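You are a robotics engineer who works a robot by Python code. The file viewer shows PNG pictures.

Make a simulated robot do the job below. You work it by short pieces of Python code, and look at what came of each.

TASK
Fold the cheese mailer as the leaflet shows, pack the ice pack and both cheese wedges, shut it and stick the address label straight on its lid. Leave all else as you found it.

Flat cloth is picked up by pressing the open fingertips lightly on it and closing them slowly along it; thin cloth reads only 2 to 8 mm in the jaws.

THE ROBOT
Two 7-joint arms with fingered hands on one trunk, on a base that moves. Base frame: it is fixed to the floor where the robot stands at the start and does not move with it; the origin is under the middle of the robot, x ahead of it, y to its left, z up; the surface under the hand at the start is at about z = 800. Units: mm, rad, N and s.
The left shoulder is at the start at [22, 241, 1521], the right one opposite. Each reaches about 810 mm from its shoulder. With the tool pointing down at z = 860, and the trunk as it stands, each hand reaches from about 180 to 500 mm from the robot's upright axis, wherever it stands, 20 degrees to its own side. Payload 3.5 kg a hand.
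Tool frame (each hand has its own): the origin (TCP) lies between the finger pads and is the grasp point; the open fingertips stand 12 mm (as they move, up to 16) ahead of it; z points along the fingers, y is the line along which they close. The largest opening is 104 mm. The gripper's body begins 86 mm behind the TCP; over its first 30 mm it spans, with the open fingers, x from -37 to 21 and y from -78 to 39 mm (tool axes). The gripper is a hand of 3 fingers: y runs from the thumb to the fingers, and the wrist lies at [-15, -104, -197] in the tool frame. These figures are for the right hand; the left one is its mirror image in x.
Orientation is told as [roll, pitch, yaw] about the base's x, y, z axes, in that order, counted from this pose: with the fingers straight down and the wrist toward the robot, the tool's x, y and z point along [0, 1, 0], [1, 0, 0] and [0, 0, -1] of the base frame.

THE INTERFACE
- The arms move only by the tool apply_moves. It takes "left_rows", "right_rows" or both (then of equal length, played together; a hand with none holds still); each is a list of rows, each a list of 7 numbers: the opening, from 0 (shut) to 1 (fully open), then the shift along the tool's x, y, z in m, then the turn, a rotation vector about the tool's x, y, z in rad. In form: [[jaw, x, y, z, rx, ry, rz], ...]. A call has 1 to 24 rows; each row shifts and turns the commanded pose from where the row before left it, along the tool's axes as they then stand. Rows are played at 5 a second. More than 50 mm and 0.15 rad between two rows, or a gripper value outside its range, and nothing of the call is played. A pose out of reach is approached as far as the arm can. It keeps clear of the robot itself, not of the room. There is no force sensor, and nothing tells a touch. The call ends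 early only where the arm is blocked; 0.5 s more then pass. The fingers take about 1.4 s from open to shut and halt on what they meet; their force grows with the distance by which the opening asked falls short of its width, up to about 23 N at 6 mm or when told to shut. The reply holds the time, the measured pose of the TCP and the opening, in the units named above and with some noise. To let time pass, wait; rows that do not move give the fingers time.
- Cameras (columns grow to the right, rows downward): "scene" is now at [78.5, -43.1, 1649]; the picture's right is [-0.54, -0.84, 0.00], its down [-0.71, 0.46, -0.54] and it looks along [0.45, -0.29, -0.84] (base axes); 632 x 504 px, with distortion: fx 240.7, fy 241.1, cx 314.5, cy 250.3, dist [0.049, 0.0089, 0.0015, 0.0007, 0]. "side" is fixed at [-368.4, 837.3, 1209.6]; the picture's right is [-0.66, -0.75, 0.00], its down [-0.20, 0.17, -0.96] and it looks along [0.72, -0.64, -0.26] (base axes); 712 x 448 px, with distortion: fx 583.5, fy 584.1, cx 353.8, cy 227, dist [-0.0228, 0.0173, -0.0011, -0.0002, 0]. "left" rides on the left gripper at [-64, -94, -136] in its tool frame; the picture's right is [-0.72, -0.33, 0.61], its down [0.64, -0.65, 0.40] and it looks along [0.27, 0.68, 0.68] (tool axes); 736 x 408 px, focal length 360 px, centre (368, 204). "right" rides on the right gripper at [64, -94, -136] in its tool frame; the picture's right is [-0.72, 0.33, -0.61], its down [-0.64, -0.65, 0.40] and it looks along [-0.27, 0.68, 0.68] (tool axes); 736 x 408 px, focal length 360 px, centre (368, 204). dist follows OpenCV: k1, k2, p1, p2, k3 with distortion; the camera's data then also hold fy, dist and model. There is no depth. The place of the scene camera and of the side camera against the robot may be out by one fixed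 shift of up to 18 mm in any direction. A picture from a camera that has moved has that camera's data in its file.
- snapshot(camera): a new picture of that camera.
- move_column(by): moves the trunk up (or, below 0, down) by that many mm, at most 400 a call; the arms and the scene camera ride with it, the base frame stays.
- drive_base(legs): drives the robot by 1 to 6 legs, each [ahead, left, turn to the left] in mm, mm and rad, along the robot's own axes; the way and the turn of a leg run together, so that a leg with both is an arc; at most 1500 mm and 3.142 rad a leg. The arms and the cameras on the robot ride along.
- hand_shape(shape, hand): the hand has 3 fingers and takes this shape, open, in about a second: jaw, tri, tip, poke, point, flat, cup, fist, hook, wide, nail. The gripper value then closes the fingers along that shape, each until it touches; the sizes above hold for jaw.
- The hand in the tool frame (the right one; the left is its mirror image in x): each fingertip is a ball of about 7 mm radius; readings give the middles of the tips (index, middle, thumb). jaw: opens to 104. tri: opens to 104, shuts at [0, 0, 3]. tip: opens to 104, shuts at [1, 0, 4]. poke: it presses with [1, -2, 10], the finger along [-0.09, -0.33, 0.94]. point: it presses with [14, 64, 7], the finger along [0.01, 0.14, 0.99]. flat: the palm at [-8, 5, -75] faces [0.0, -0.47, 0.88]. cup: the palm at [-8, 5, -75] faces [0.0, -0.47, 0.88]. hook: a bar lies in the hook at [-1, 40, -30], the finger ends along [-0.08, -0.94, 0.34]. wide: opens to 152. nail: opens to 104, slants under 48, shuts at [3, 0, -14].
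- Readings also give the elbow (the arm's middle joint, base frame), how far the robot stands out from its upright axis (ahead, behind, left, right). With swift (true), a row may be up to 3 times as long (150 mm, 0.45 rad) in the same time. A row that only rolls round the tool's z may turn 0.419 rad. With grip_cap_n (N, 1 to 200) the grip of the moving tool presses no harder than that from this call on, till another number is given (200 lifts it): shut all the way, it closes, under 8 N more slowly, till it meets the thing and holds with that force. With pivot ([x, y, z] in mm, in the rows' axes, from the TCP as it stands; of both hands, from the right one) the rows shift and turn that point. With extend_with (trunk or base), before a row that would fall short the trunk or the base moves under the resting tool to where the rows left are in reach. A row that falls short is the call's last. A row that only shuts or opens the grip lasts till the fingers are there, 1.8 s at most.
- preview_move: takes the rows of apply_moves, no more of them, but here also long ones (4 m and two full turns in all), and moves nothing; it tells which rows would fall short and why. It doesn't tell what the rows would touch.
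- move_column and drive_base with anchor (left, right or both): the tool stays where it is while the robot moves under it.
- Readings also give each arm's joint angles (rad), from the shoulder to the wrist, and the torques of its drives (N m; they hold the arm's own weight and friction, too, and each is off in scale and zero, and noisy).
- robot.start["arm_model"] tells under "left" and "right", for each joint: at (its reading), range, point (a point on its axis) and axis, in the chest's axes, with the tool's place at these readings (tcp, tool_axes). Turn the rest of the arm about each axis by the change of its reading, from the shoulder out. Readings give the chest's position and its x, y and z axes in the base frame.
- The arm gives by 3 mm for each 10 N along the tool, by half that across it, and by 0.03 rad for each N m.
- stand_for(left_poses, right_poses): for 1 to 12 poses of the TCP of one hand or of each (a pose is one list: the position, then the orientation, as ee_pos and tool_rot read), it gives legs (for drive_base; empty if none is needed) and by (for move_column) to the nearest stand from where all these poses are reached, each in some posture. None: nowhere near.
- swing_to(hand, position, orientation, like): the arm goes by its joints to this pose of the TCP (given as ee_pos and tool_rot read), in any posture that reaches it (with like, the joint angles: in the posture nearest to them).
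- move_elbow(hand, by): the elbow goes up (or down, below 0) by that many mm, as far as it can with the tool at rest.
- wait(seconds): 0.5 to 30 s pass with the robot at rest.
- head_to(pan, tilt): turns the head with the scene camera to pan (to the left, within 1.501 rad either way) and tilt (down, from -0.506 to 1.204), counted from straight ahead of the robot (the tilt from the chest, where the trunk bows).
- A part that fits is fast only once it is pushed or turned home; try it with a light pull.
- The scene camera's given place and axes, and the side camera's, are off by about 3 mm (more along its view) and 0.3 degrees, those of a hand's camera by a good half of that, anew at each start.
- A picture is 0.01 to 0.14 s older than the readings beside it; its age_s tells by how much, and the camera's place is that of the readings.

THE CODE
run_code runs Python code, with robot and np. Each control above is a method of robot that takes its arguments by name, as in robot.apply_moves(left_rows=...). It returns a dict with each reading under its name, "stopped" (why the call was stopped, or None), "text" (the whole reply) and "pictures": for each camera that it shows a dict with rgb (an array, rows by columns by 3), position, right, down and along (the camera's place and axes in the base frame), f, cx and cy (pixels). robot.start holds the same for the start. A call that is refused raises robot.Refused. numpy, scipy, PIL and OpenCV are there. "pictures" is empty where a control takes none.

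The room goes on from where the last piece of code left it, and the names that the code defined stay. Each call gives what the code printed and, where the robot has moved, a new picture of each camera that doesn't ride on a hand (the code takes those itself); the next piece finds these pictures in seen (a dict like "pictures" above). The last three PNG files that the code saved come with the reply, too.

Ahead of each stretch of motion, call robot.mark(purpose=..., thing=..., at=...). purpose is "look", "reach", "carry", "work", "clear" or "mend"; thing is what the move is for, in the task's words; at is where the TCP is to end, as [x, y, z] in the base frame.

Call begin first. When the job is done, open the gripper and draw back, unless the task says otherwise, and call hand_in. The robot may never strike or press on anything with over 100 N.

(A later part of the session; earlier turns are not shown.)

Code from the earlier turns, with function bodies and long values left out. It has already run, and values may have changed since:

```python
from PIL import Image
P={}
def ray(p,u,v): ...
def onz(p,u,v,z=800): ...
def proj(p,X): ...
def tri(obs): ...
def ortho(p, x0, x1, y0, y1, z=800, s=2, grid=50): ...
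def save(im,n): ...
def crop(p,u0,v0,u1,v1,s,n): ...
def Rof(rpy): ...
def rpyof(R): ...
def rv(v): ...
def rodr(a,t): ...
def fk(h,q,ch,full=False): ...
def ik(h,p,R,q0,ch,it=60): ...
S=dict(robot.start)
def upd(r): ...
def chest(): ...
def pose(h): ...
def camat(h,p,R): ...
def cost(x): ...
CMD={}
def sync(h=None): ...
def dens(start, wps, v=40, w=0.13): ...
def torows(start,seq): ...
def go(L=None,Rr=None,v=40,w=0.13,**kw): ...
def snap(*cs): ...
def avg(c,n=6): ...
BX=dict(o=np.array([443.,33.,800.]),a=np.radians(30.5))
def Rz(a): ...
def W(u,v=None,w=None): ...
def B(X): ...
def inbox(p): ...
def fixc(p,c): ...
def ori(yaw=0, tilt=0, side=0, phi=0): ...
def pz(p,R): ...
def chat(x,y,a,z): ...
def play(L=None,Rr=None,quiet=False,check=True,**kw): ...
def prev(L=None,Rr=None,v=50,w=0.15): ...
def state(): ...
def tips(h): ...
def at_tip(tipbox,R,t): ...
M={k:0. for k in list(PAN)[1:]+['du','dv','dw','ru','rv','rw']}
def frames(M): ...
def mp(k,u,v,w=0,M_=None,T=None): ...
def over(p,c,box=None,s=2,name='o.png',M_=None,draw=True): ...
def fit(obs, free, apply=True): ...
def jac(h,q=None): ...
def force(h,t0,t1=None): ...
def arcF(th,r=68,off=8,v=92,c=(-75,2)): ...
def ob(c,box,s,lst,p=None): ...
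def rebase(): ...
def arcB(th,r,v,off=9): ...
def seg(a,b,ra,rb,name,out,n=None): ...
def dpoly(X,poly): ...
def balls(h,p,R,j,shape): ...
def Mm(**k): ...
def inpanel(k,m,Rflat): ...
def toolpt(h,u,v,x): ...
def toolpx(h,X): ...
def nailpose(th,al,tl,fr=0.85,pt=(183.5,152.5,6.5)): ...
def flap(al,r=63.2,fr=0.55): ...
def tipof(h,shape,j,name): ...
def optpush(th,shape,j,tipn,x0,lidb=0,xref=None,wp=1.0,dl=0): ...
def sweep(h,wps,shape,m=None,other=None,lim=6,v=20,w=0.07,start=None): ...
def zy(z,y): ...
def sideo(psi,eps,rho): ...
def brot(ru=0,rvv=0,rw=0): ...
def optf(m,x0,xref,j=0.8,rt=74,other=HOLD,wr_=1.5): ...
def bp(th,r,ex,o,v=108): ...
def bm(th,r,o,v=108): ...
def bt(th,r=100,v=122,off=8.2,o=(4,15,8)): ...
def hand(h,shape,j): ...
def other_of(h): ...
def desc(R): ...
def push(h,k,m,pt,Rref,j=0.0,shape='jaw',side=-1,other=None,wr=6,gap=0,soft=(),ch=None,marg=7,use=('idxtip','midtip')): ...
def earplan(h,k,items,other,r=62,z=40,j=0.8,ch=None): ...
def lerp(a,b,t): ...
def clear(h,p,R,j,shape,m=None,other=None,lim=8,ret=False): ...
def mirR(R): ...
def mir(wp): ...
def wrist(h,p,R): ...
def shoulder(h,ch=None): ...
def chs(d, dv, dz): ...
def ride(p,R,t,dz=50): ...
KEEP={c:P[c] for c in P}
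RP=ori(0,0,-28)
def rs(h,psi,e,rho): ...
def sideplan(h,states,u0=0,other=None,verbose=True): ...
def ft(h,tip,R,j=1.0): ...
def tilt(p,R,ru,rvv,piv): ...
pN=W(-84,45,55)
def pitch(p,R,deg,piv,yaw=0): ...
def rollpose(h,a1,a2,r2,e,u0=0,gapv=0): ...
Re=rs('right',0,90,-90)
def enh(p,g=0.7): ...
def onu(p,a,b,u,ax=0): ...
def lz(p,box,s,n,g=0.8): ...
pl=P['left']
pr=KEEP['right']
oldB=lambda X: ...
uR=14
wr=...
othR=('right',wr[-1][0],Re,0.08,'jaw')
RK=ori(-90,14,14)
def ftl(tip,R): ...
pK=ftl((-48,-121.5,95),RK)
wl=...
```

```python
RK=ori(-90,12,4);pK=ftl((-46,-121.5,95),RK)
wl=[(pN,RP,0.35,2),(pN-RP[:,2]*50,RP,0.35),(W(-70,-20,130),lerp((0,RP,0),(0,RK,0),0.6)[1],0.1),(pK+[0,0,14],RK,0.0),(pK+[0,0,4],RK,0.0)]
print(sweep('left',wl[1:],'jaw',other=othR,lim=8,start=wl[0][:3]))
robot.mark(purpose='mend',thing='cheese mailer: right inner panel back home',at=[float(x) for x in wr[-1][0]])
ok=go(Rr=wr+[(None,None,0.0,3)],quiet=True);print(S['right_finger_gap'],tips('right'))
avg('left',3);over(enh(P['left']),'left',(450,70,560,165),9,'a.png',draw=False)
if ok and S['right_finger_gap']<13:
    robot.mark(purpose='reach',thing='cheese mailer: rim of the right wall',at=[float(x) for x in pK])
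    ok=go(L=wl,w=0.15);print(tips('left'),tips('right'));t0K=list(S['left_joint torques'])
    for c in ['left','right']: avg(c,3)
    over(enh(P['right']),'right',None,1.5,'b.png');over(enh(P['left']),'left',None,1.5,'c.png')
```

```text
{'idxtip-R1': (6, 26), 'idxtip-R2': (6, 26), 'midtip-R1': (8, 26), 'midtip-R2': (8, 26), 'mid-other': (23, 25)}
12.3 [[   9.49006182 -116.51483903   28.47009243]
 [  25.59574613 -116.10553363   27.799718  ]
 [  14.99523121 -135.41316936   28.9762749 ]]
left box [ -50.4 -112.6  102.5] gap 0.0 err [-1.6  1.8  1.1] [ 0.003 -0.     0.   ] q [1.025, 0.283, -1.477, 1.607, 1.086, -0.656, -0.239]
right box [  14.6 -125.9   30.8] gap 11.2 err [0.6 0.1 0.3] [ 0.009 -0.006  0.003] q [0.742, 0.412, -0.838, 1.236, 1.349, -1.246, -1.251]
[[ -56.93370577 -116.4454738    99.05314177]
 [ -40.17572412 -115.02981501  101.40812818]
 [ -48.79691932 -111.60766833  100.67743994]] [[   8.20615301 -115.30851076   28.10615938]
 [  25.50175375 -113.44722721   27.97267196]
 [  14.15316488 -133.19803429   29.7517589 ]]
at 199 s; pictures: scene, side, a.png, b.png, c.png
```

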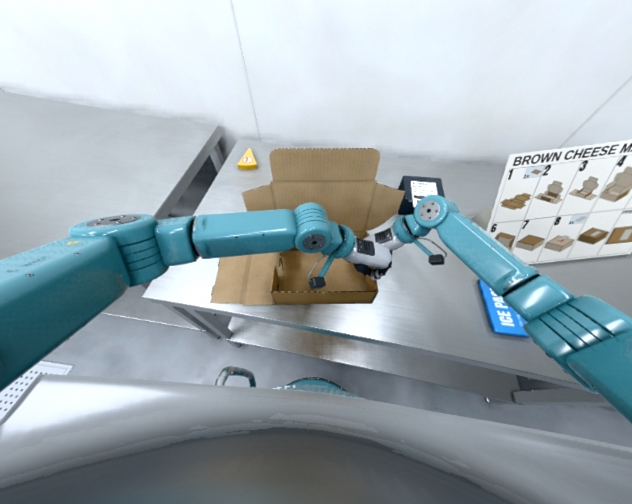

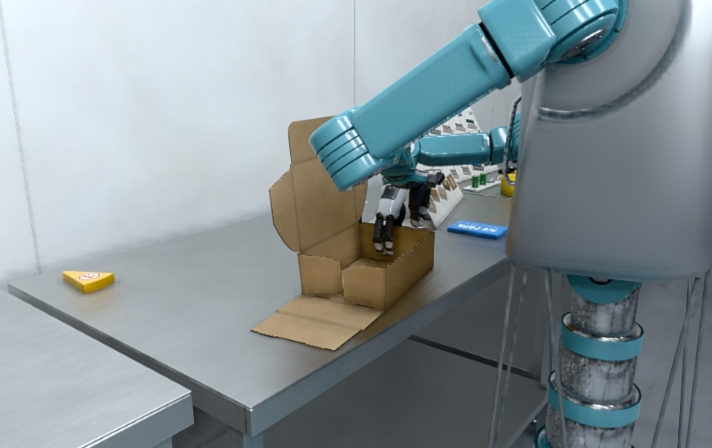

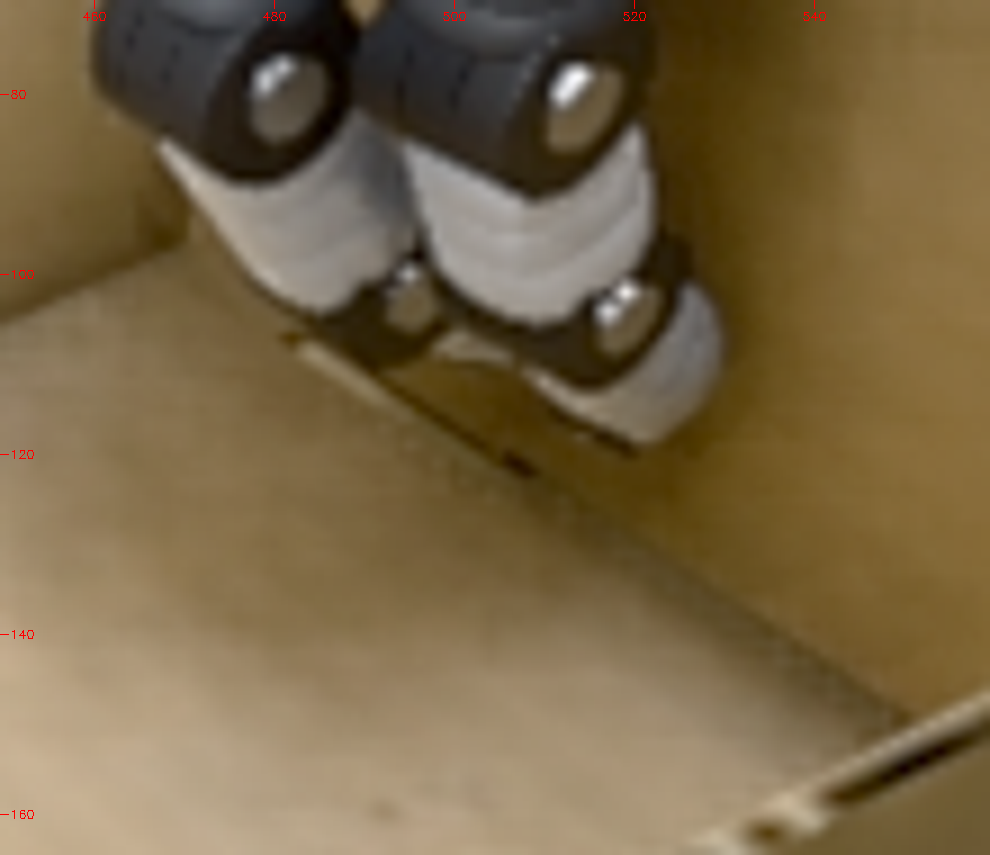

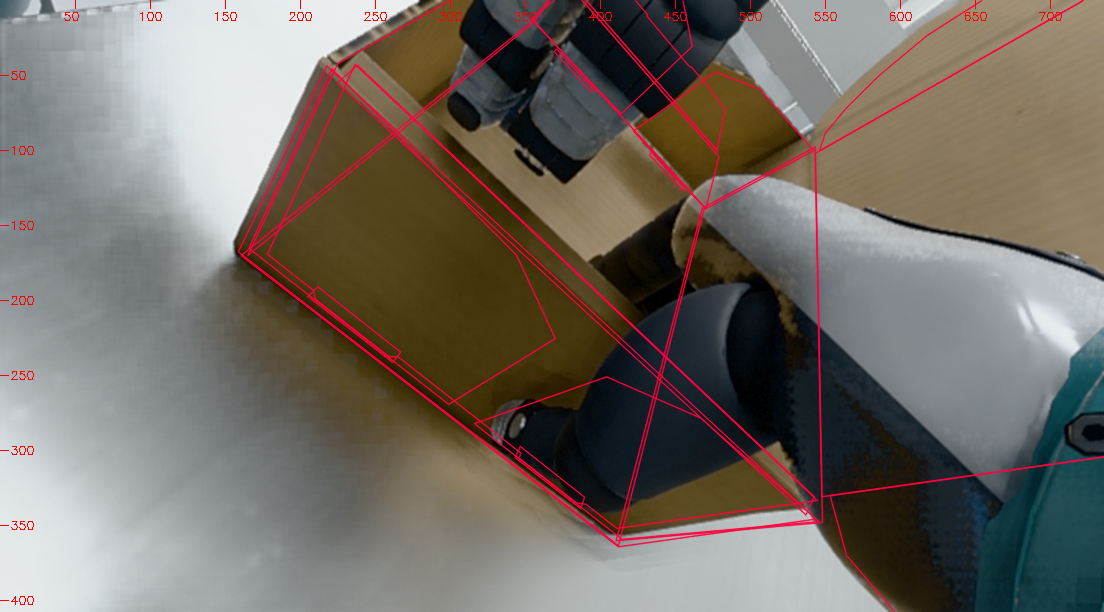

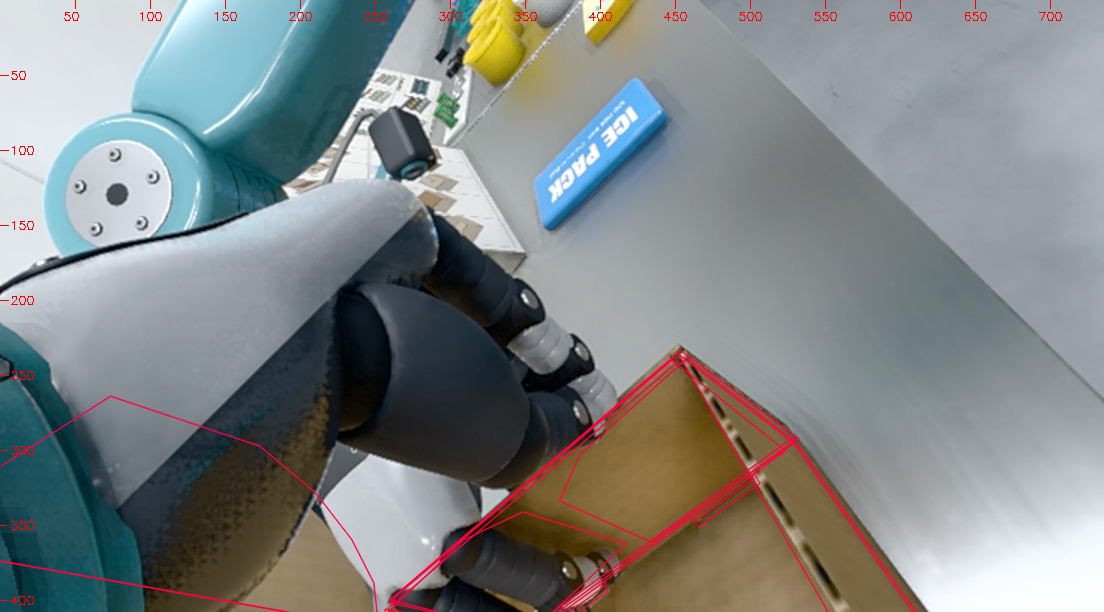

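```python
for c in ['side']: avg(c,6)
crop(P['side'],350,200,450,290,9,'a.png');crop(enh(P['left']),380,215,560,375,5,'b0.png')
p0=CMD['left'][0]+Rz(BX['a'])@[0,-6.5,0]
robot.mark(purpose='work',thing='cheese mailer: press the right rim down to seat the tabs',at=[float(x) for x in p0-[0,0,10]])
ok=go(L=[(p0-[0,0,3],None,0.0,1),(p0-[0,0,19],None,0.0,4),(None,None,0.0,2)])
print(tips('left'),tips('right'),force('left',t0K))
for c in ['left','right','side']: avg(c,4)
crop(P['side'],350,200,450,290,9,'b.png');over(enh(P['right']),'right',(190,0,560,370),2.7,'c.png',draw=False);crop(enh(P['left']),380,215,560,375,5,'d.png')
```

```text
left box [ -50.7 -122.4   94.6] gap 0.0 err [-1.9 -1.5 12.2] [-0.006 -0.008 -0.002] q [1.023, 0.255, -1.499, 1.564, 1.086, -0.614, -0.25]
right box [  14.5 -126.    30.8] gap 11.2 err [0.5 0.  0.3] [ 0.009 -0.007  0.001] q [0.742, 0.412, -0.838, 1.236, 1.347, -1.246, -1.251]
[[ -56.38385733 -127.65746628   91.53203762]
 [ -39.89728532 -124.87759867   93.20095323]
 [ -48.91073141 -120.15981209   92.18592645]] [[   8.10149011 -115.35445044   28.09978543]
 [  25.40091461 -113.5278654    27.98359977]
 [  14.01095514 -133.25587013   29.75126843]] (array([ 2.2, -0.3, 17.3]), array([-0.61,  0.05,  0.63,  0.28, -0.94, -0.35, -0.01]))
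at 200 s; pictures: scene, side, b.png, c.png, d.png
```

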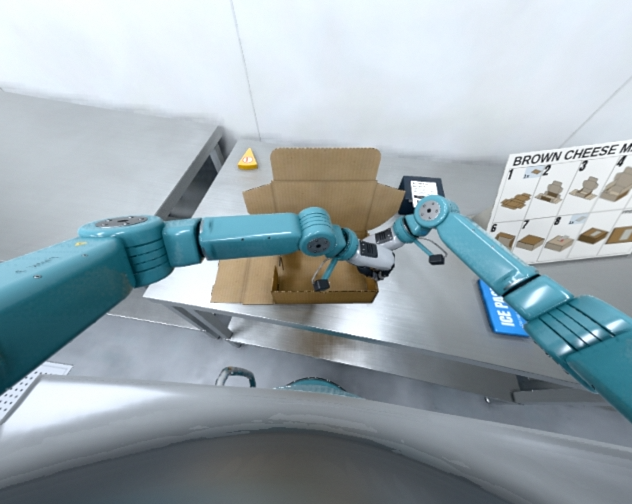

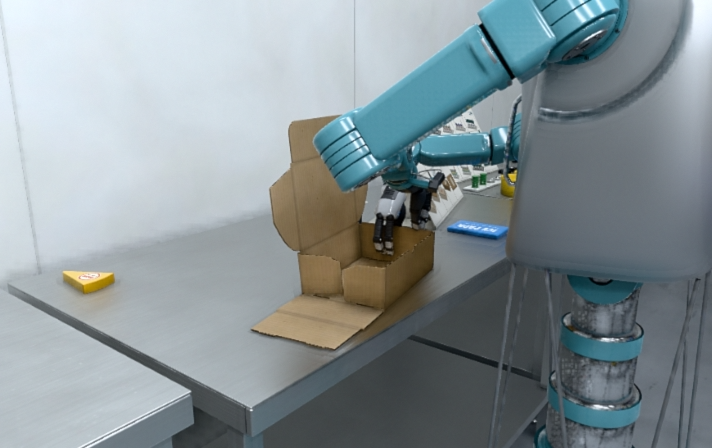

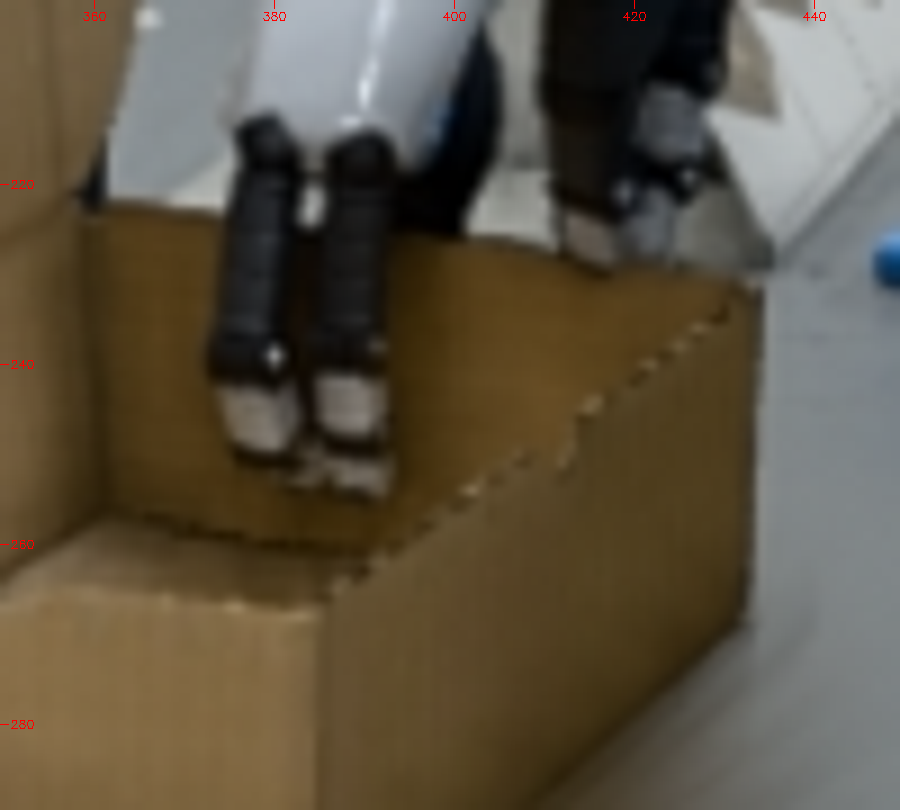

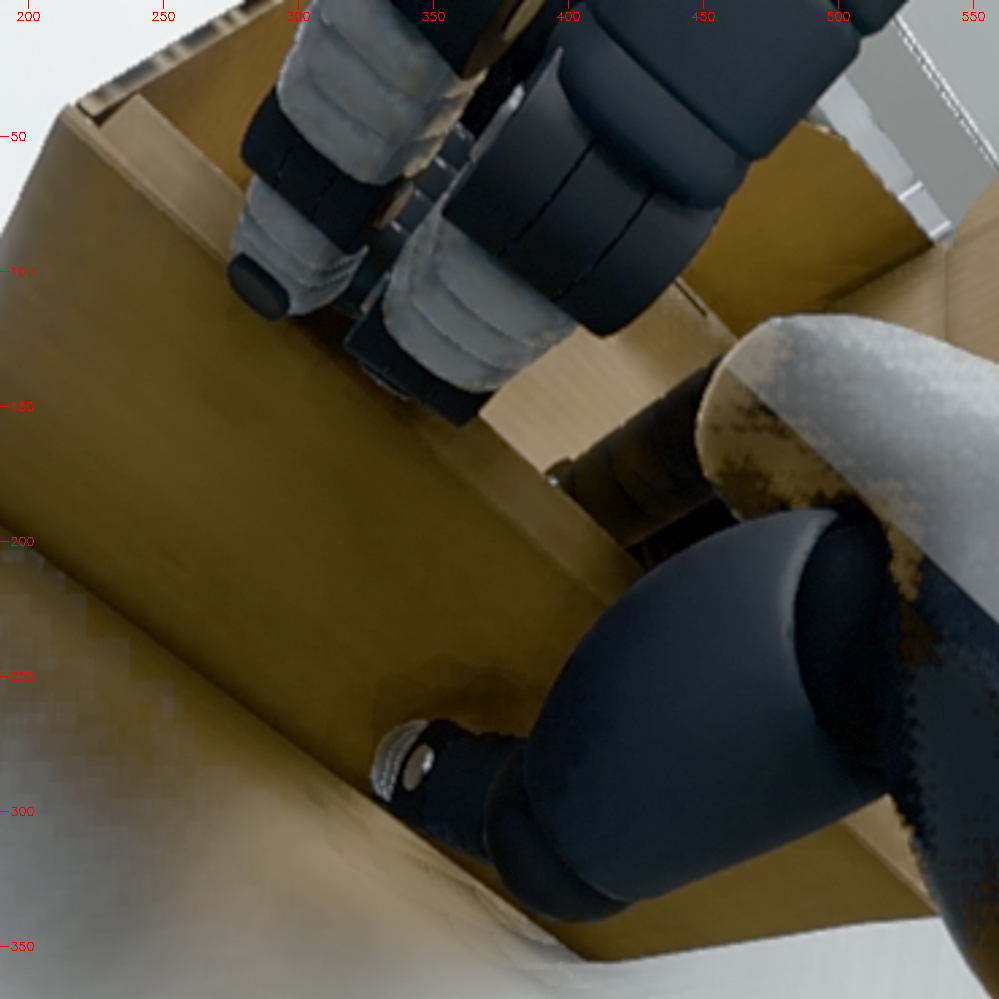

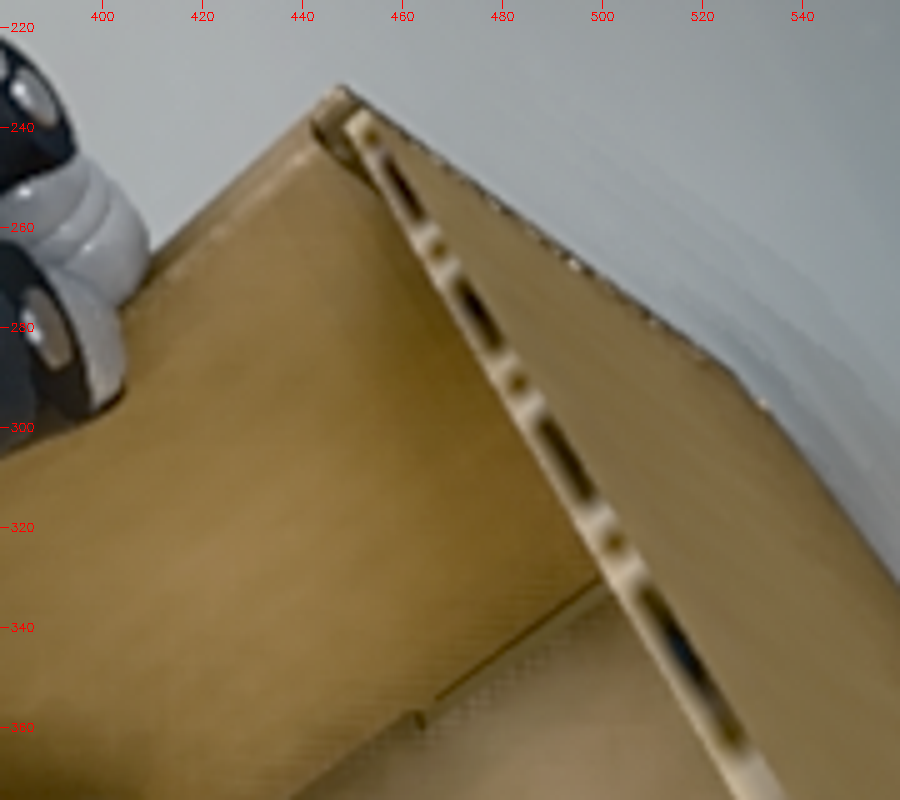

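```python
a=np.array(Image.open('a.png'));b=np.array(Image.open('b.png'));save(np.concatenate([a[150:700,:800],b[150:700,:800]],0),'e.png')
save(np.array(Image.open('b0.png')),'f.png')
avg('left',12);lz(P['left'],(430,320,520,380),12,'g.png')
```

```text
at 200 s; pictures: e.png, f.png, g.png
```

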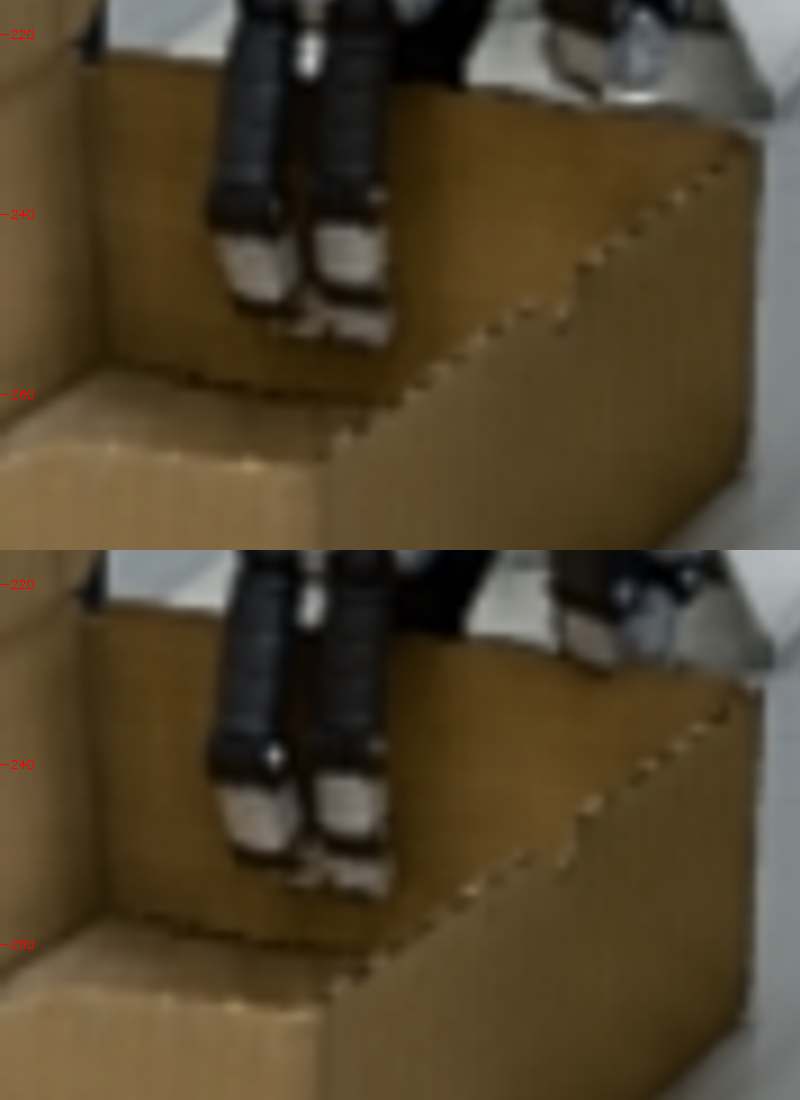

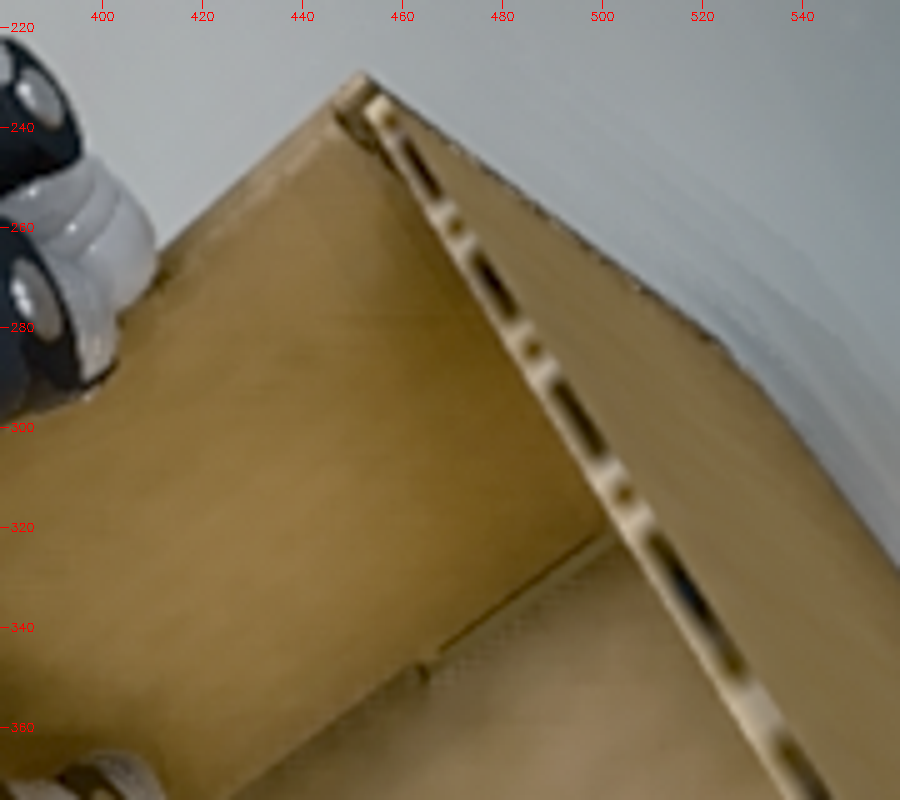

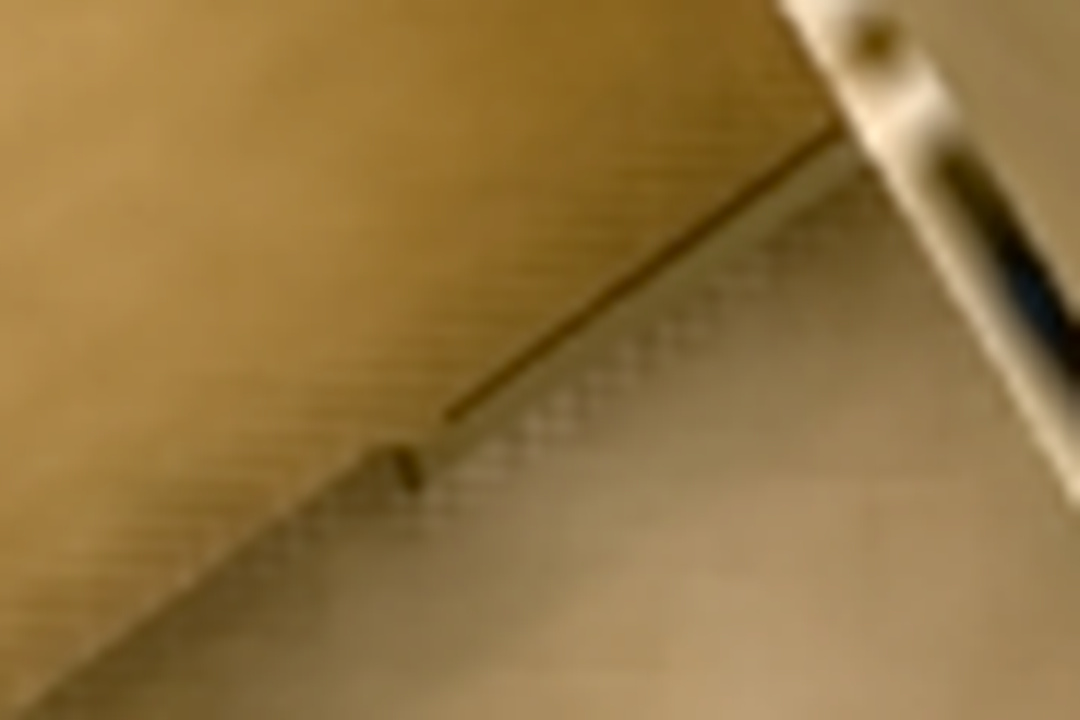

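```python
avg('right',12)
lz(P['right'],(205,22,265,67),18,'a.png',0.7);lz(P['left'],(425,222,475,262),20,'b.png',0.7)
for c in ['left','right']: print(c,np.round(B(P[c]['position'])))
```

```text
left [-125.   -2.  202.]
right [ -50. -219.  166.]
at 200 s; pictures: a.png, b.png
```

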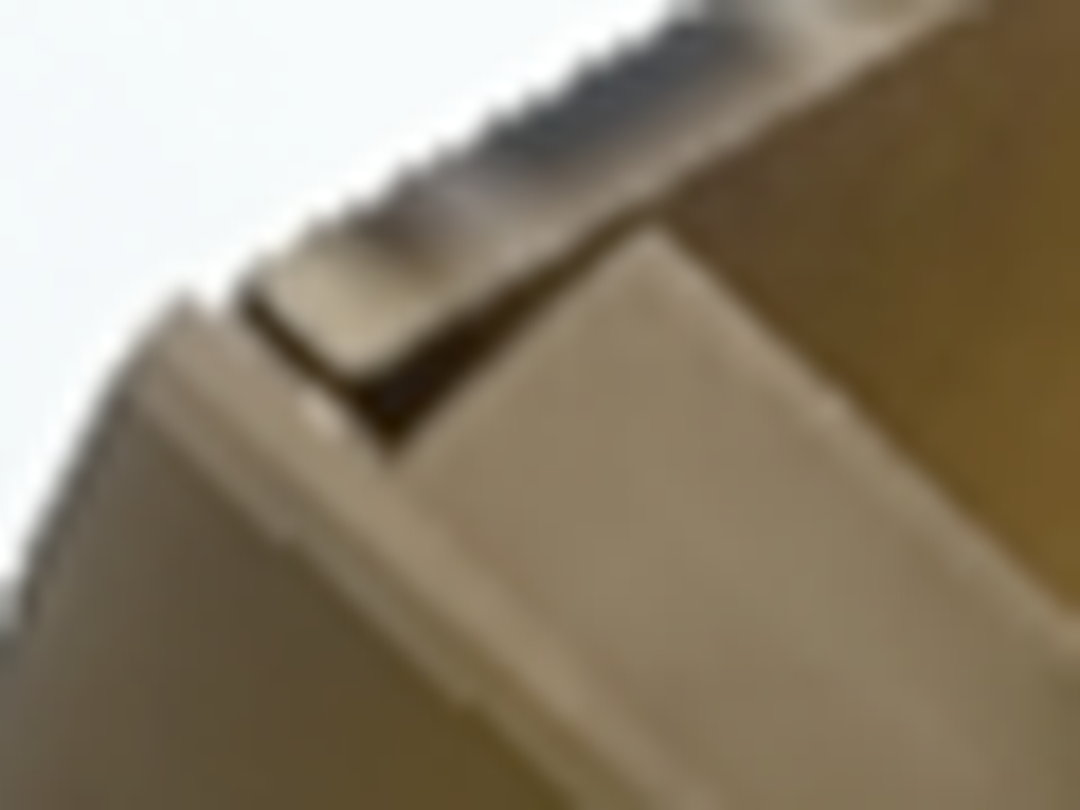

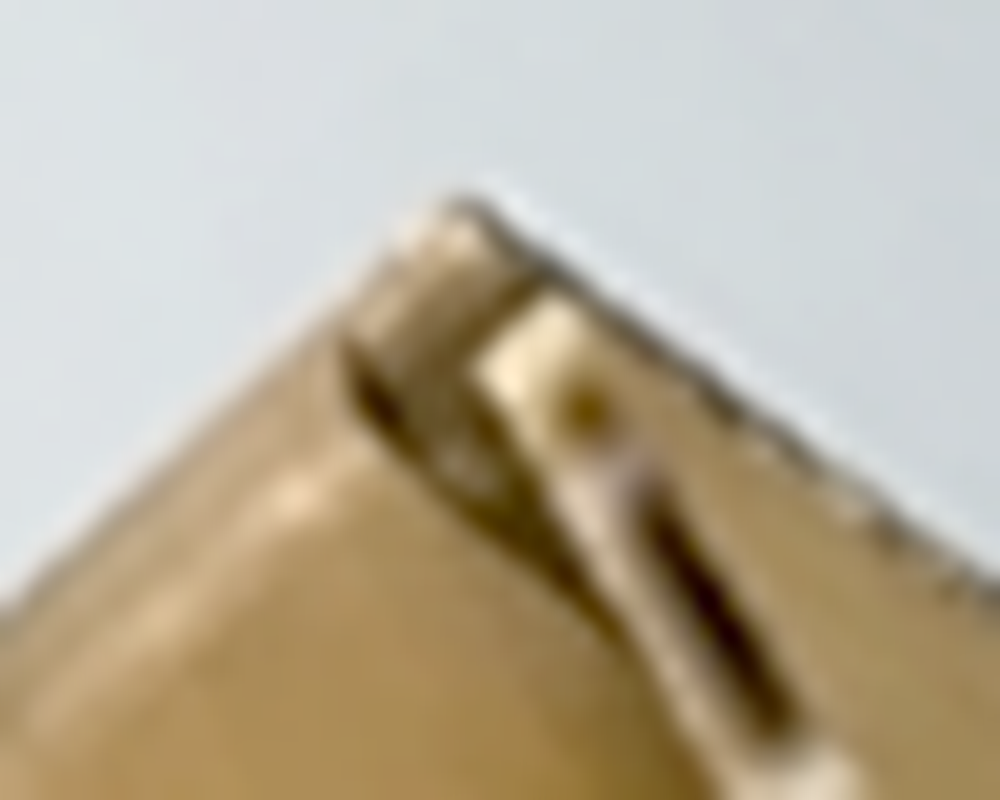

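```python
fr=lambda a,b:(P['right'],205+a/18-.5,22+b/18-.5);fl=lambda a,b:(P['left'],425+a/20-.5,222+b/20-.5)
for nm,r_,l_ in [('rim outer',(395,455),(340,335)),('rim inner',(650,220),(352,412)),('wall corner',(185,295),(455,205)),('front wall in',(360,378),(472,372)),('front wall out',(245,285),(548,290))]:
    X,e=tri([fr(*r_),fl(*l_)]);print(nm,np.round(B(X),1),e)
print(force('left',t0K))
```

```text
rim outer [ -82.4 -126.3   84.5] [array([-1.8, -1.1]), array([-0.7,  1. ])]
rim inner [ -82.6 -120.9   87.6] [array([-2.5, -1.6]), array([-1.1,  1.4])]
wall corner [ -86.4 -127.    84.5] [array([-2.3, -1.5]), array([-0.8,  1.3])]
front wall in [ -84.3 -123.9   83.2] [array([-1.9, -1.2]), array([-0.7,  1.1])]
front wall out [ -86.8 -124.2   83.2] [array([-2.5, -1.7]), array([-1. ,  1.5])]
(array([ 2.2, -0.3, 17.3]), array([-0.61,  0.05,  0.63,  0.28, -0.94, -0.35, -0.01]))
at 200 s; pictures: none, as the robot has not moved
```

```python
p1=p0+Rz(BX['a'])@[0,3.5,0]
ok=go(L=[(p0-[0,0,5],None,0.0,2),(p1-[0,0,5],None,0.0,1),(p1-[0,0,28],None,0.0,5),(None,None,0.0,3)])
print(tips('left'),tips('right'),force('left',t0K))
for c in ['left','right']: avg(c,6)
lz(P['right'],(205,22,265,67),14,'a.png',0.7);crop(enh(P['left']),380,215,560,400,5,'b.png');over(enh(P['right']),'right',(190,0,560,370),2.2,'c.png',draw=False)
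```

```text
left box [ -51.1 -121.3   93.1] gap 0.0 err [-2.3 -3.9 19.7] [-0.018 -0.016 -0.003] q [1.014, 0.264, -1.494, 1.562, 1.094, -0.6, -0.271]
right box [  14.7 -126.3   30.4] gap 11.3 err [ 0.7 -0.3 -0.1] [ 0.008 -0.008  0.001] q [0.744, 0.41, -0.838, 1.232, 1.347, -1.246, -1.253]
[[ -56.48079526 -126.17233044   89.60420749]
 [ -39.76374536 -121.61160172   93.16370129]
 [ -49.71290174 -117.16276291   88.73627309]] [[   7.51126166 -115.95147828   27.87965813]
 [  25.51024915 -114.52449526   27.86666535]
 [  13.51797341 -133.35210283   29.752538  ]] (array([ 4.2, -2.3, 29.4]), array([-0.45, -0.12,  0.55,  0.33, -1.29, -0.8 , -0.22]))
at 203 s; pictures: scene, side, a.png, b.png, c.png
```

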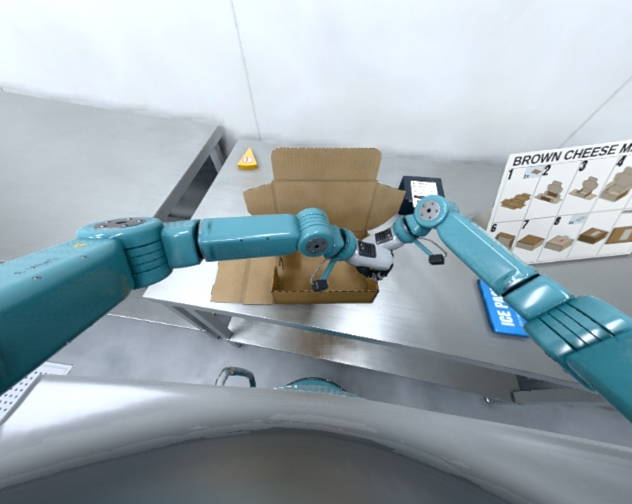

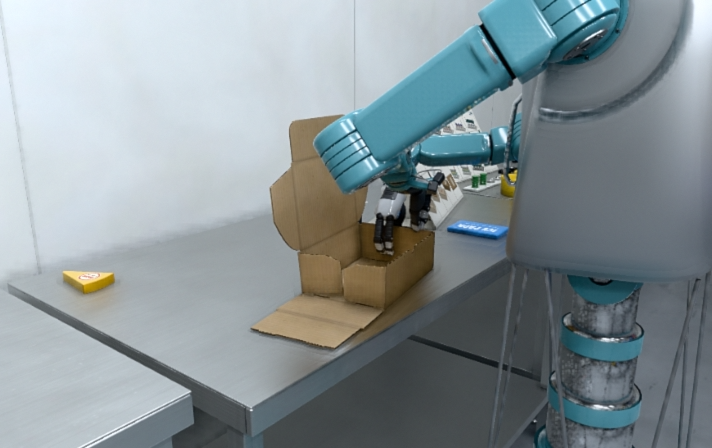

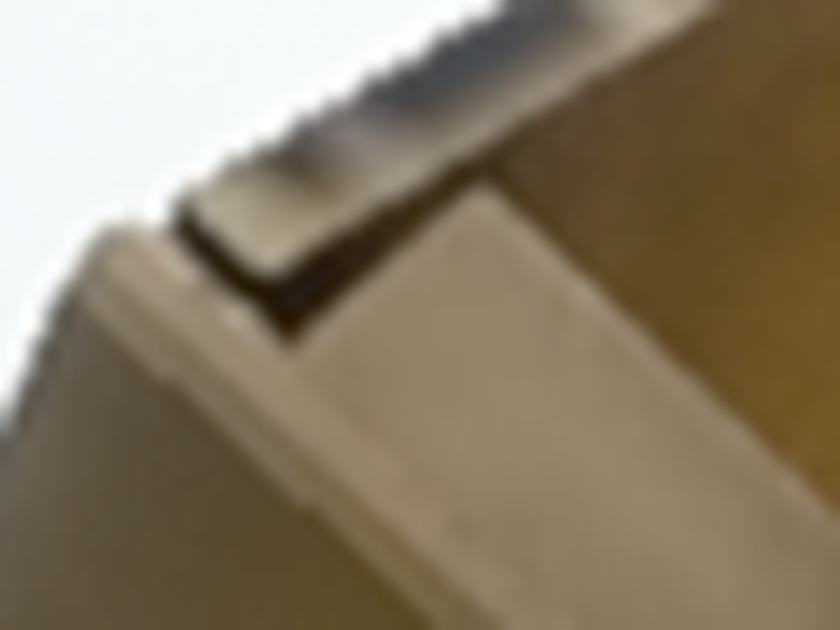

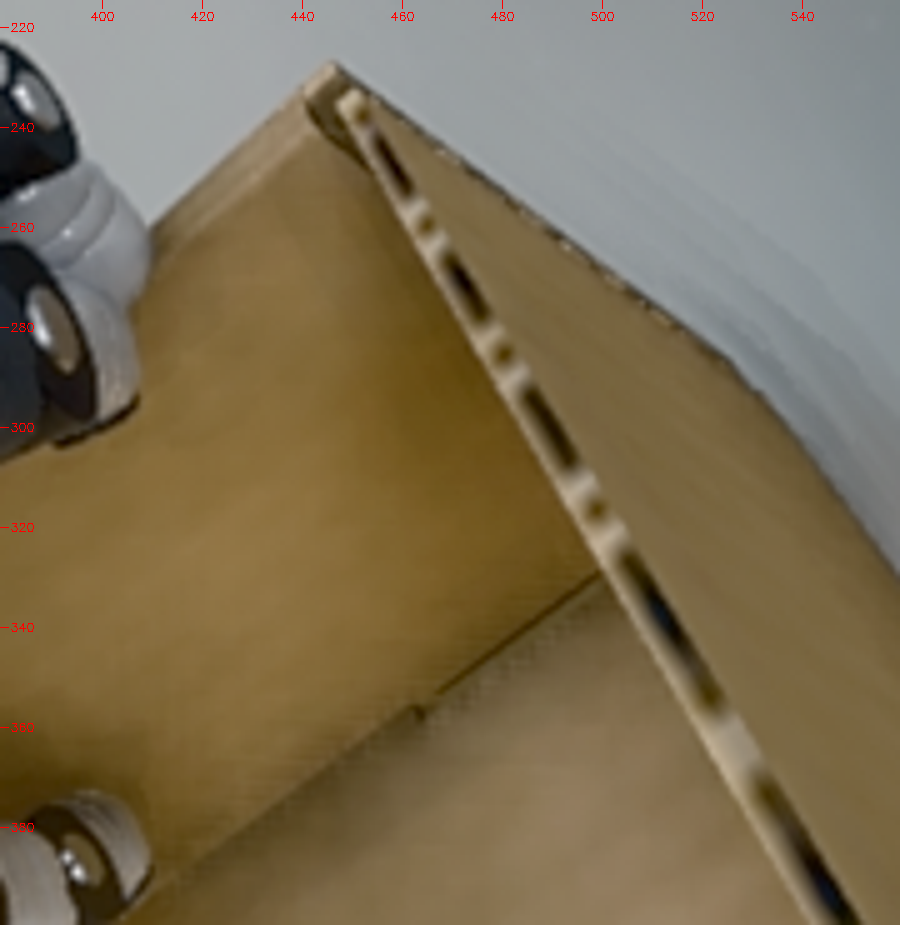

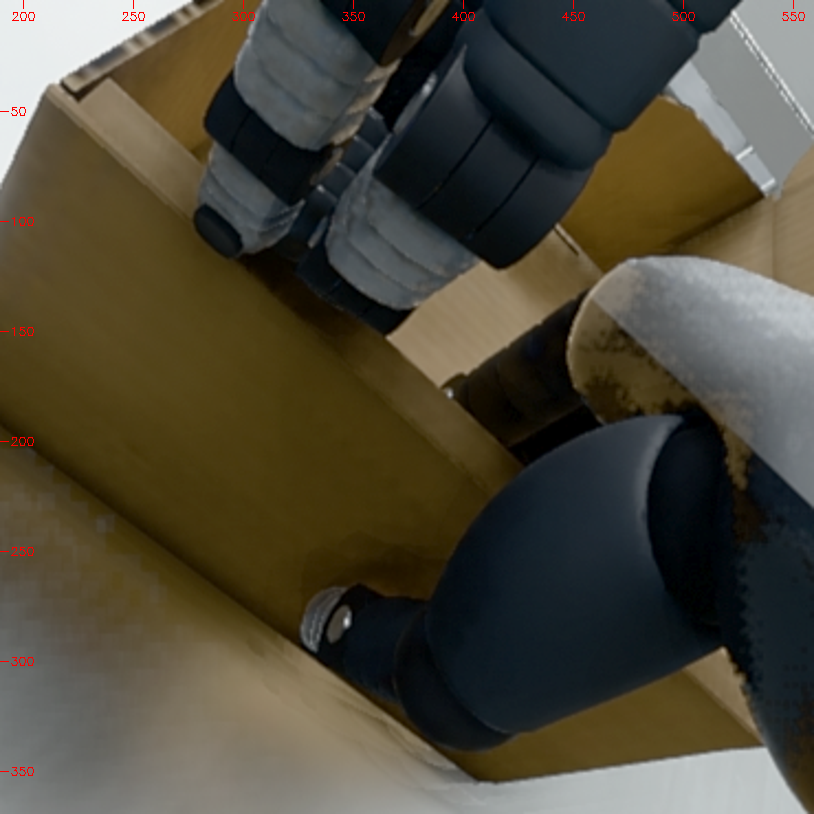

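```python
pr0=CMD['right'][0].copy()
ok=go(L=[(p1+Rz(BX['a'])@[0,2,-33],None,0.0,2),(None,None,0.0,12)],Rr=[(pr0-[0,0,8],None,0.0,2)])
print(tips('left'),tips('right'),force('left',t0K))
for c in ['left','right']: avg(c,6)
lz(P['right'],(205,22,265,67),14,'a.png',0.7);crop(enh(P['left']),380,215,560,400,5,'b.png');over(enh(P['right']),'right',(190,0,560,370),2.2,'c.png',draw=False)
```

```text
left box [ -51.2 -121.1   92.9] gap 0.0 err [-2.4 -5.8 24.5] [-0.026 -0.02  -0.001] q [1.011, 0.265, -1.494, 1.557, 1.107, -0.588, -0.284]
right box [  16.8 -125.    29.3] gap 11.0 err [2.8 1.  6.8] [ 0.009 -0.009  0.001] q [0.744, 0.405, -0.836, 1.218, 1.349, -1.243, -1.265]
[[ -56.52530618 -126.08701527   89.44357098]
 [ -39.82184675 -121.45701755   92.97734573]
 [ -49.77670229 -117.07049929   88.50081709]] [[   9.58546189 -114.69479064   26.76531418]
 [  26.68466514 -114.16976806   26.87301513]
 [  15.58824196 -132.09548086   28.65015137]] (array([ 5.9, -1.9, 36. ]), array([-0.38, -0.24,  0.56,  0.39, -1.65, -1.2 , -0.35]))
at 206 s; pictures: scene, side, a.png, b.png, c.png
```

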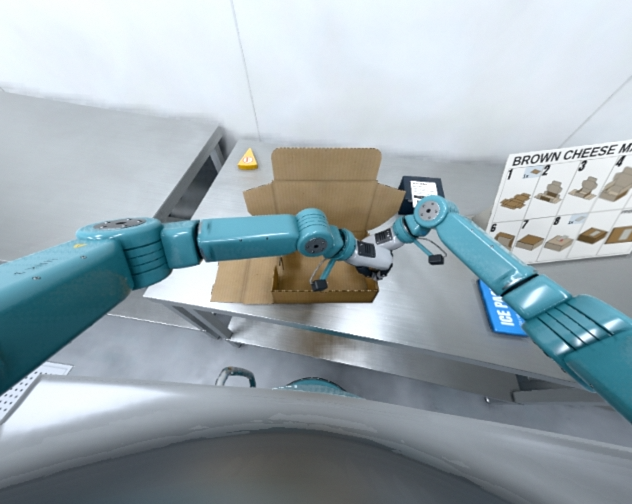

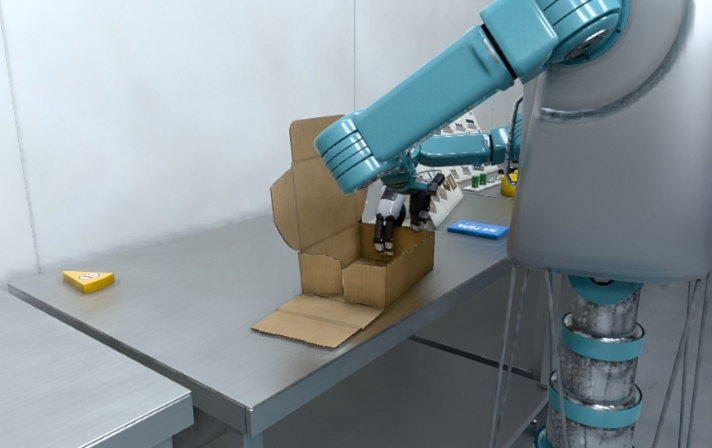

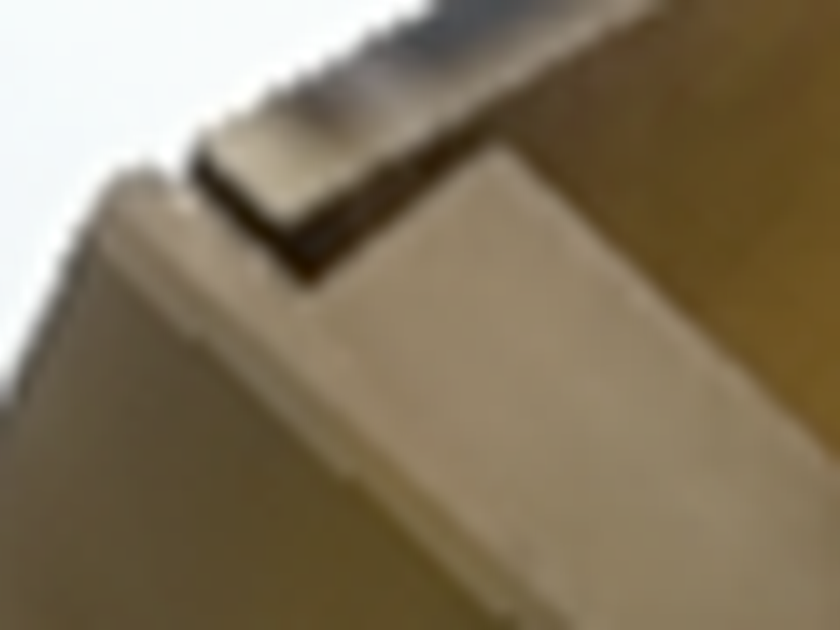

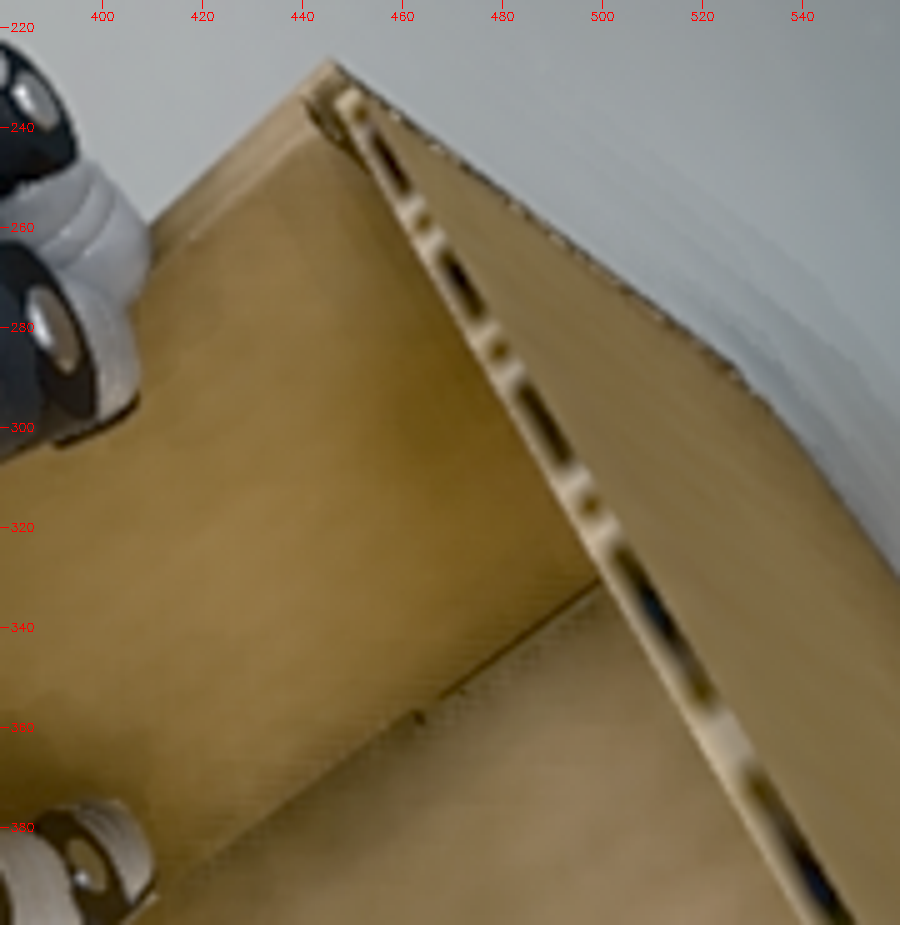

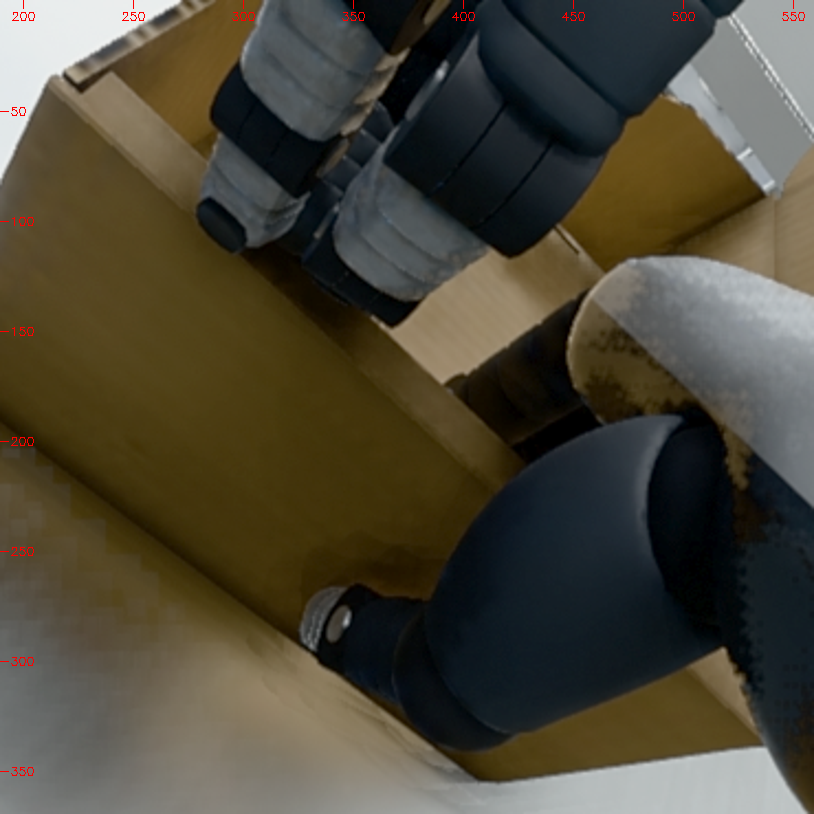

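```python
robot.mark(purpose='clear',thing='cheese mailer: right side wall',at=[float(x) for x in pr0])
ok=go(Rr=[(pr0+[0,0,-1],None,0.0,1),(pr0+Rz(BX['a'])@[0,1,0],None,0.24,3)])
print(tips('left'),tips('right'),force('left',t0K))
for c in ['left','right']: avg(c,4)
lz(P['right'],(205,22,265,67),14,'a.png',0.7);crop(enh(P['left']),380,215,560,400,5,'b.png')
```

```text
left box [ -49.9 -121.3   92.9] gap 0.0 err [-1.2 -5.9 24.5] [-0.032 -0.017 -0.001] q [1.011, 0.265, -1.494, 1.557, 1.11, -0.586, -0.286]
right box [  15.6 -123.7   29.4] gap 26.4 err [ 1.6  1.3 -1.1] [ 0.004 -0.007  0.   ] q [0.744, 0.407, -0.838, 1.227, 1.346, -1.248, -1.253]
[[ -55.93427801 -126.07767405   89.71185105]
 [ -38.59244834 -121.59703403   92.92351861]
 [ -48.56810757 -117.22628384   88.47798538]] [[  10.36694826 -104.82201157   25.37663047]
 [  27.17071385 -103.81323739   24.91204847]
 [  15.5813154  -143.92006003   25.97911051]] (array([ 5.2, -3.4, 35.5]), array([-0.32, -0.31,  0.54,  0.43, -1.85, -1.4 , -0.41]))
at 208 s; pictures: scene, side, a.png, b.png
```

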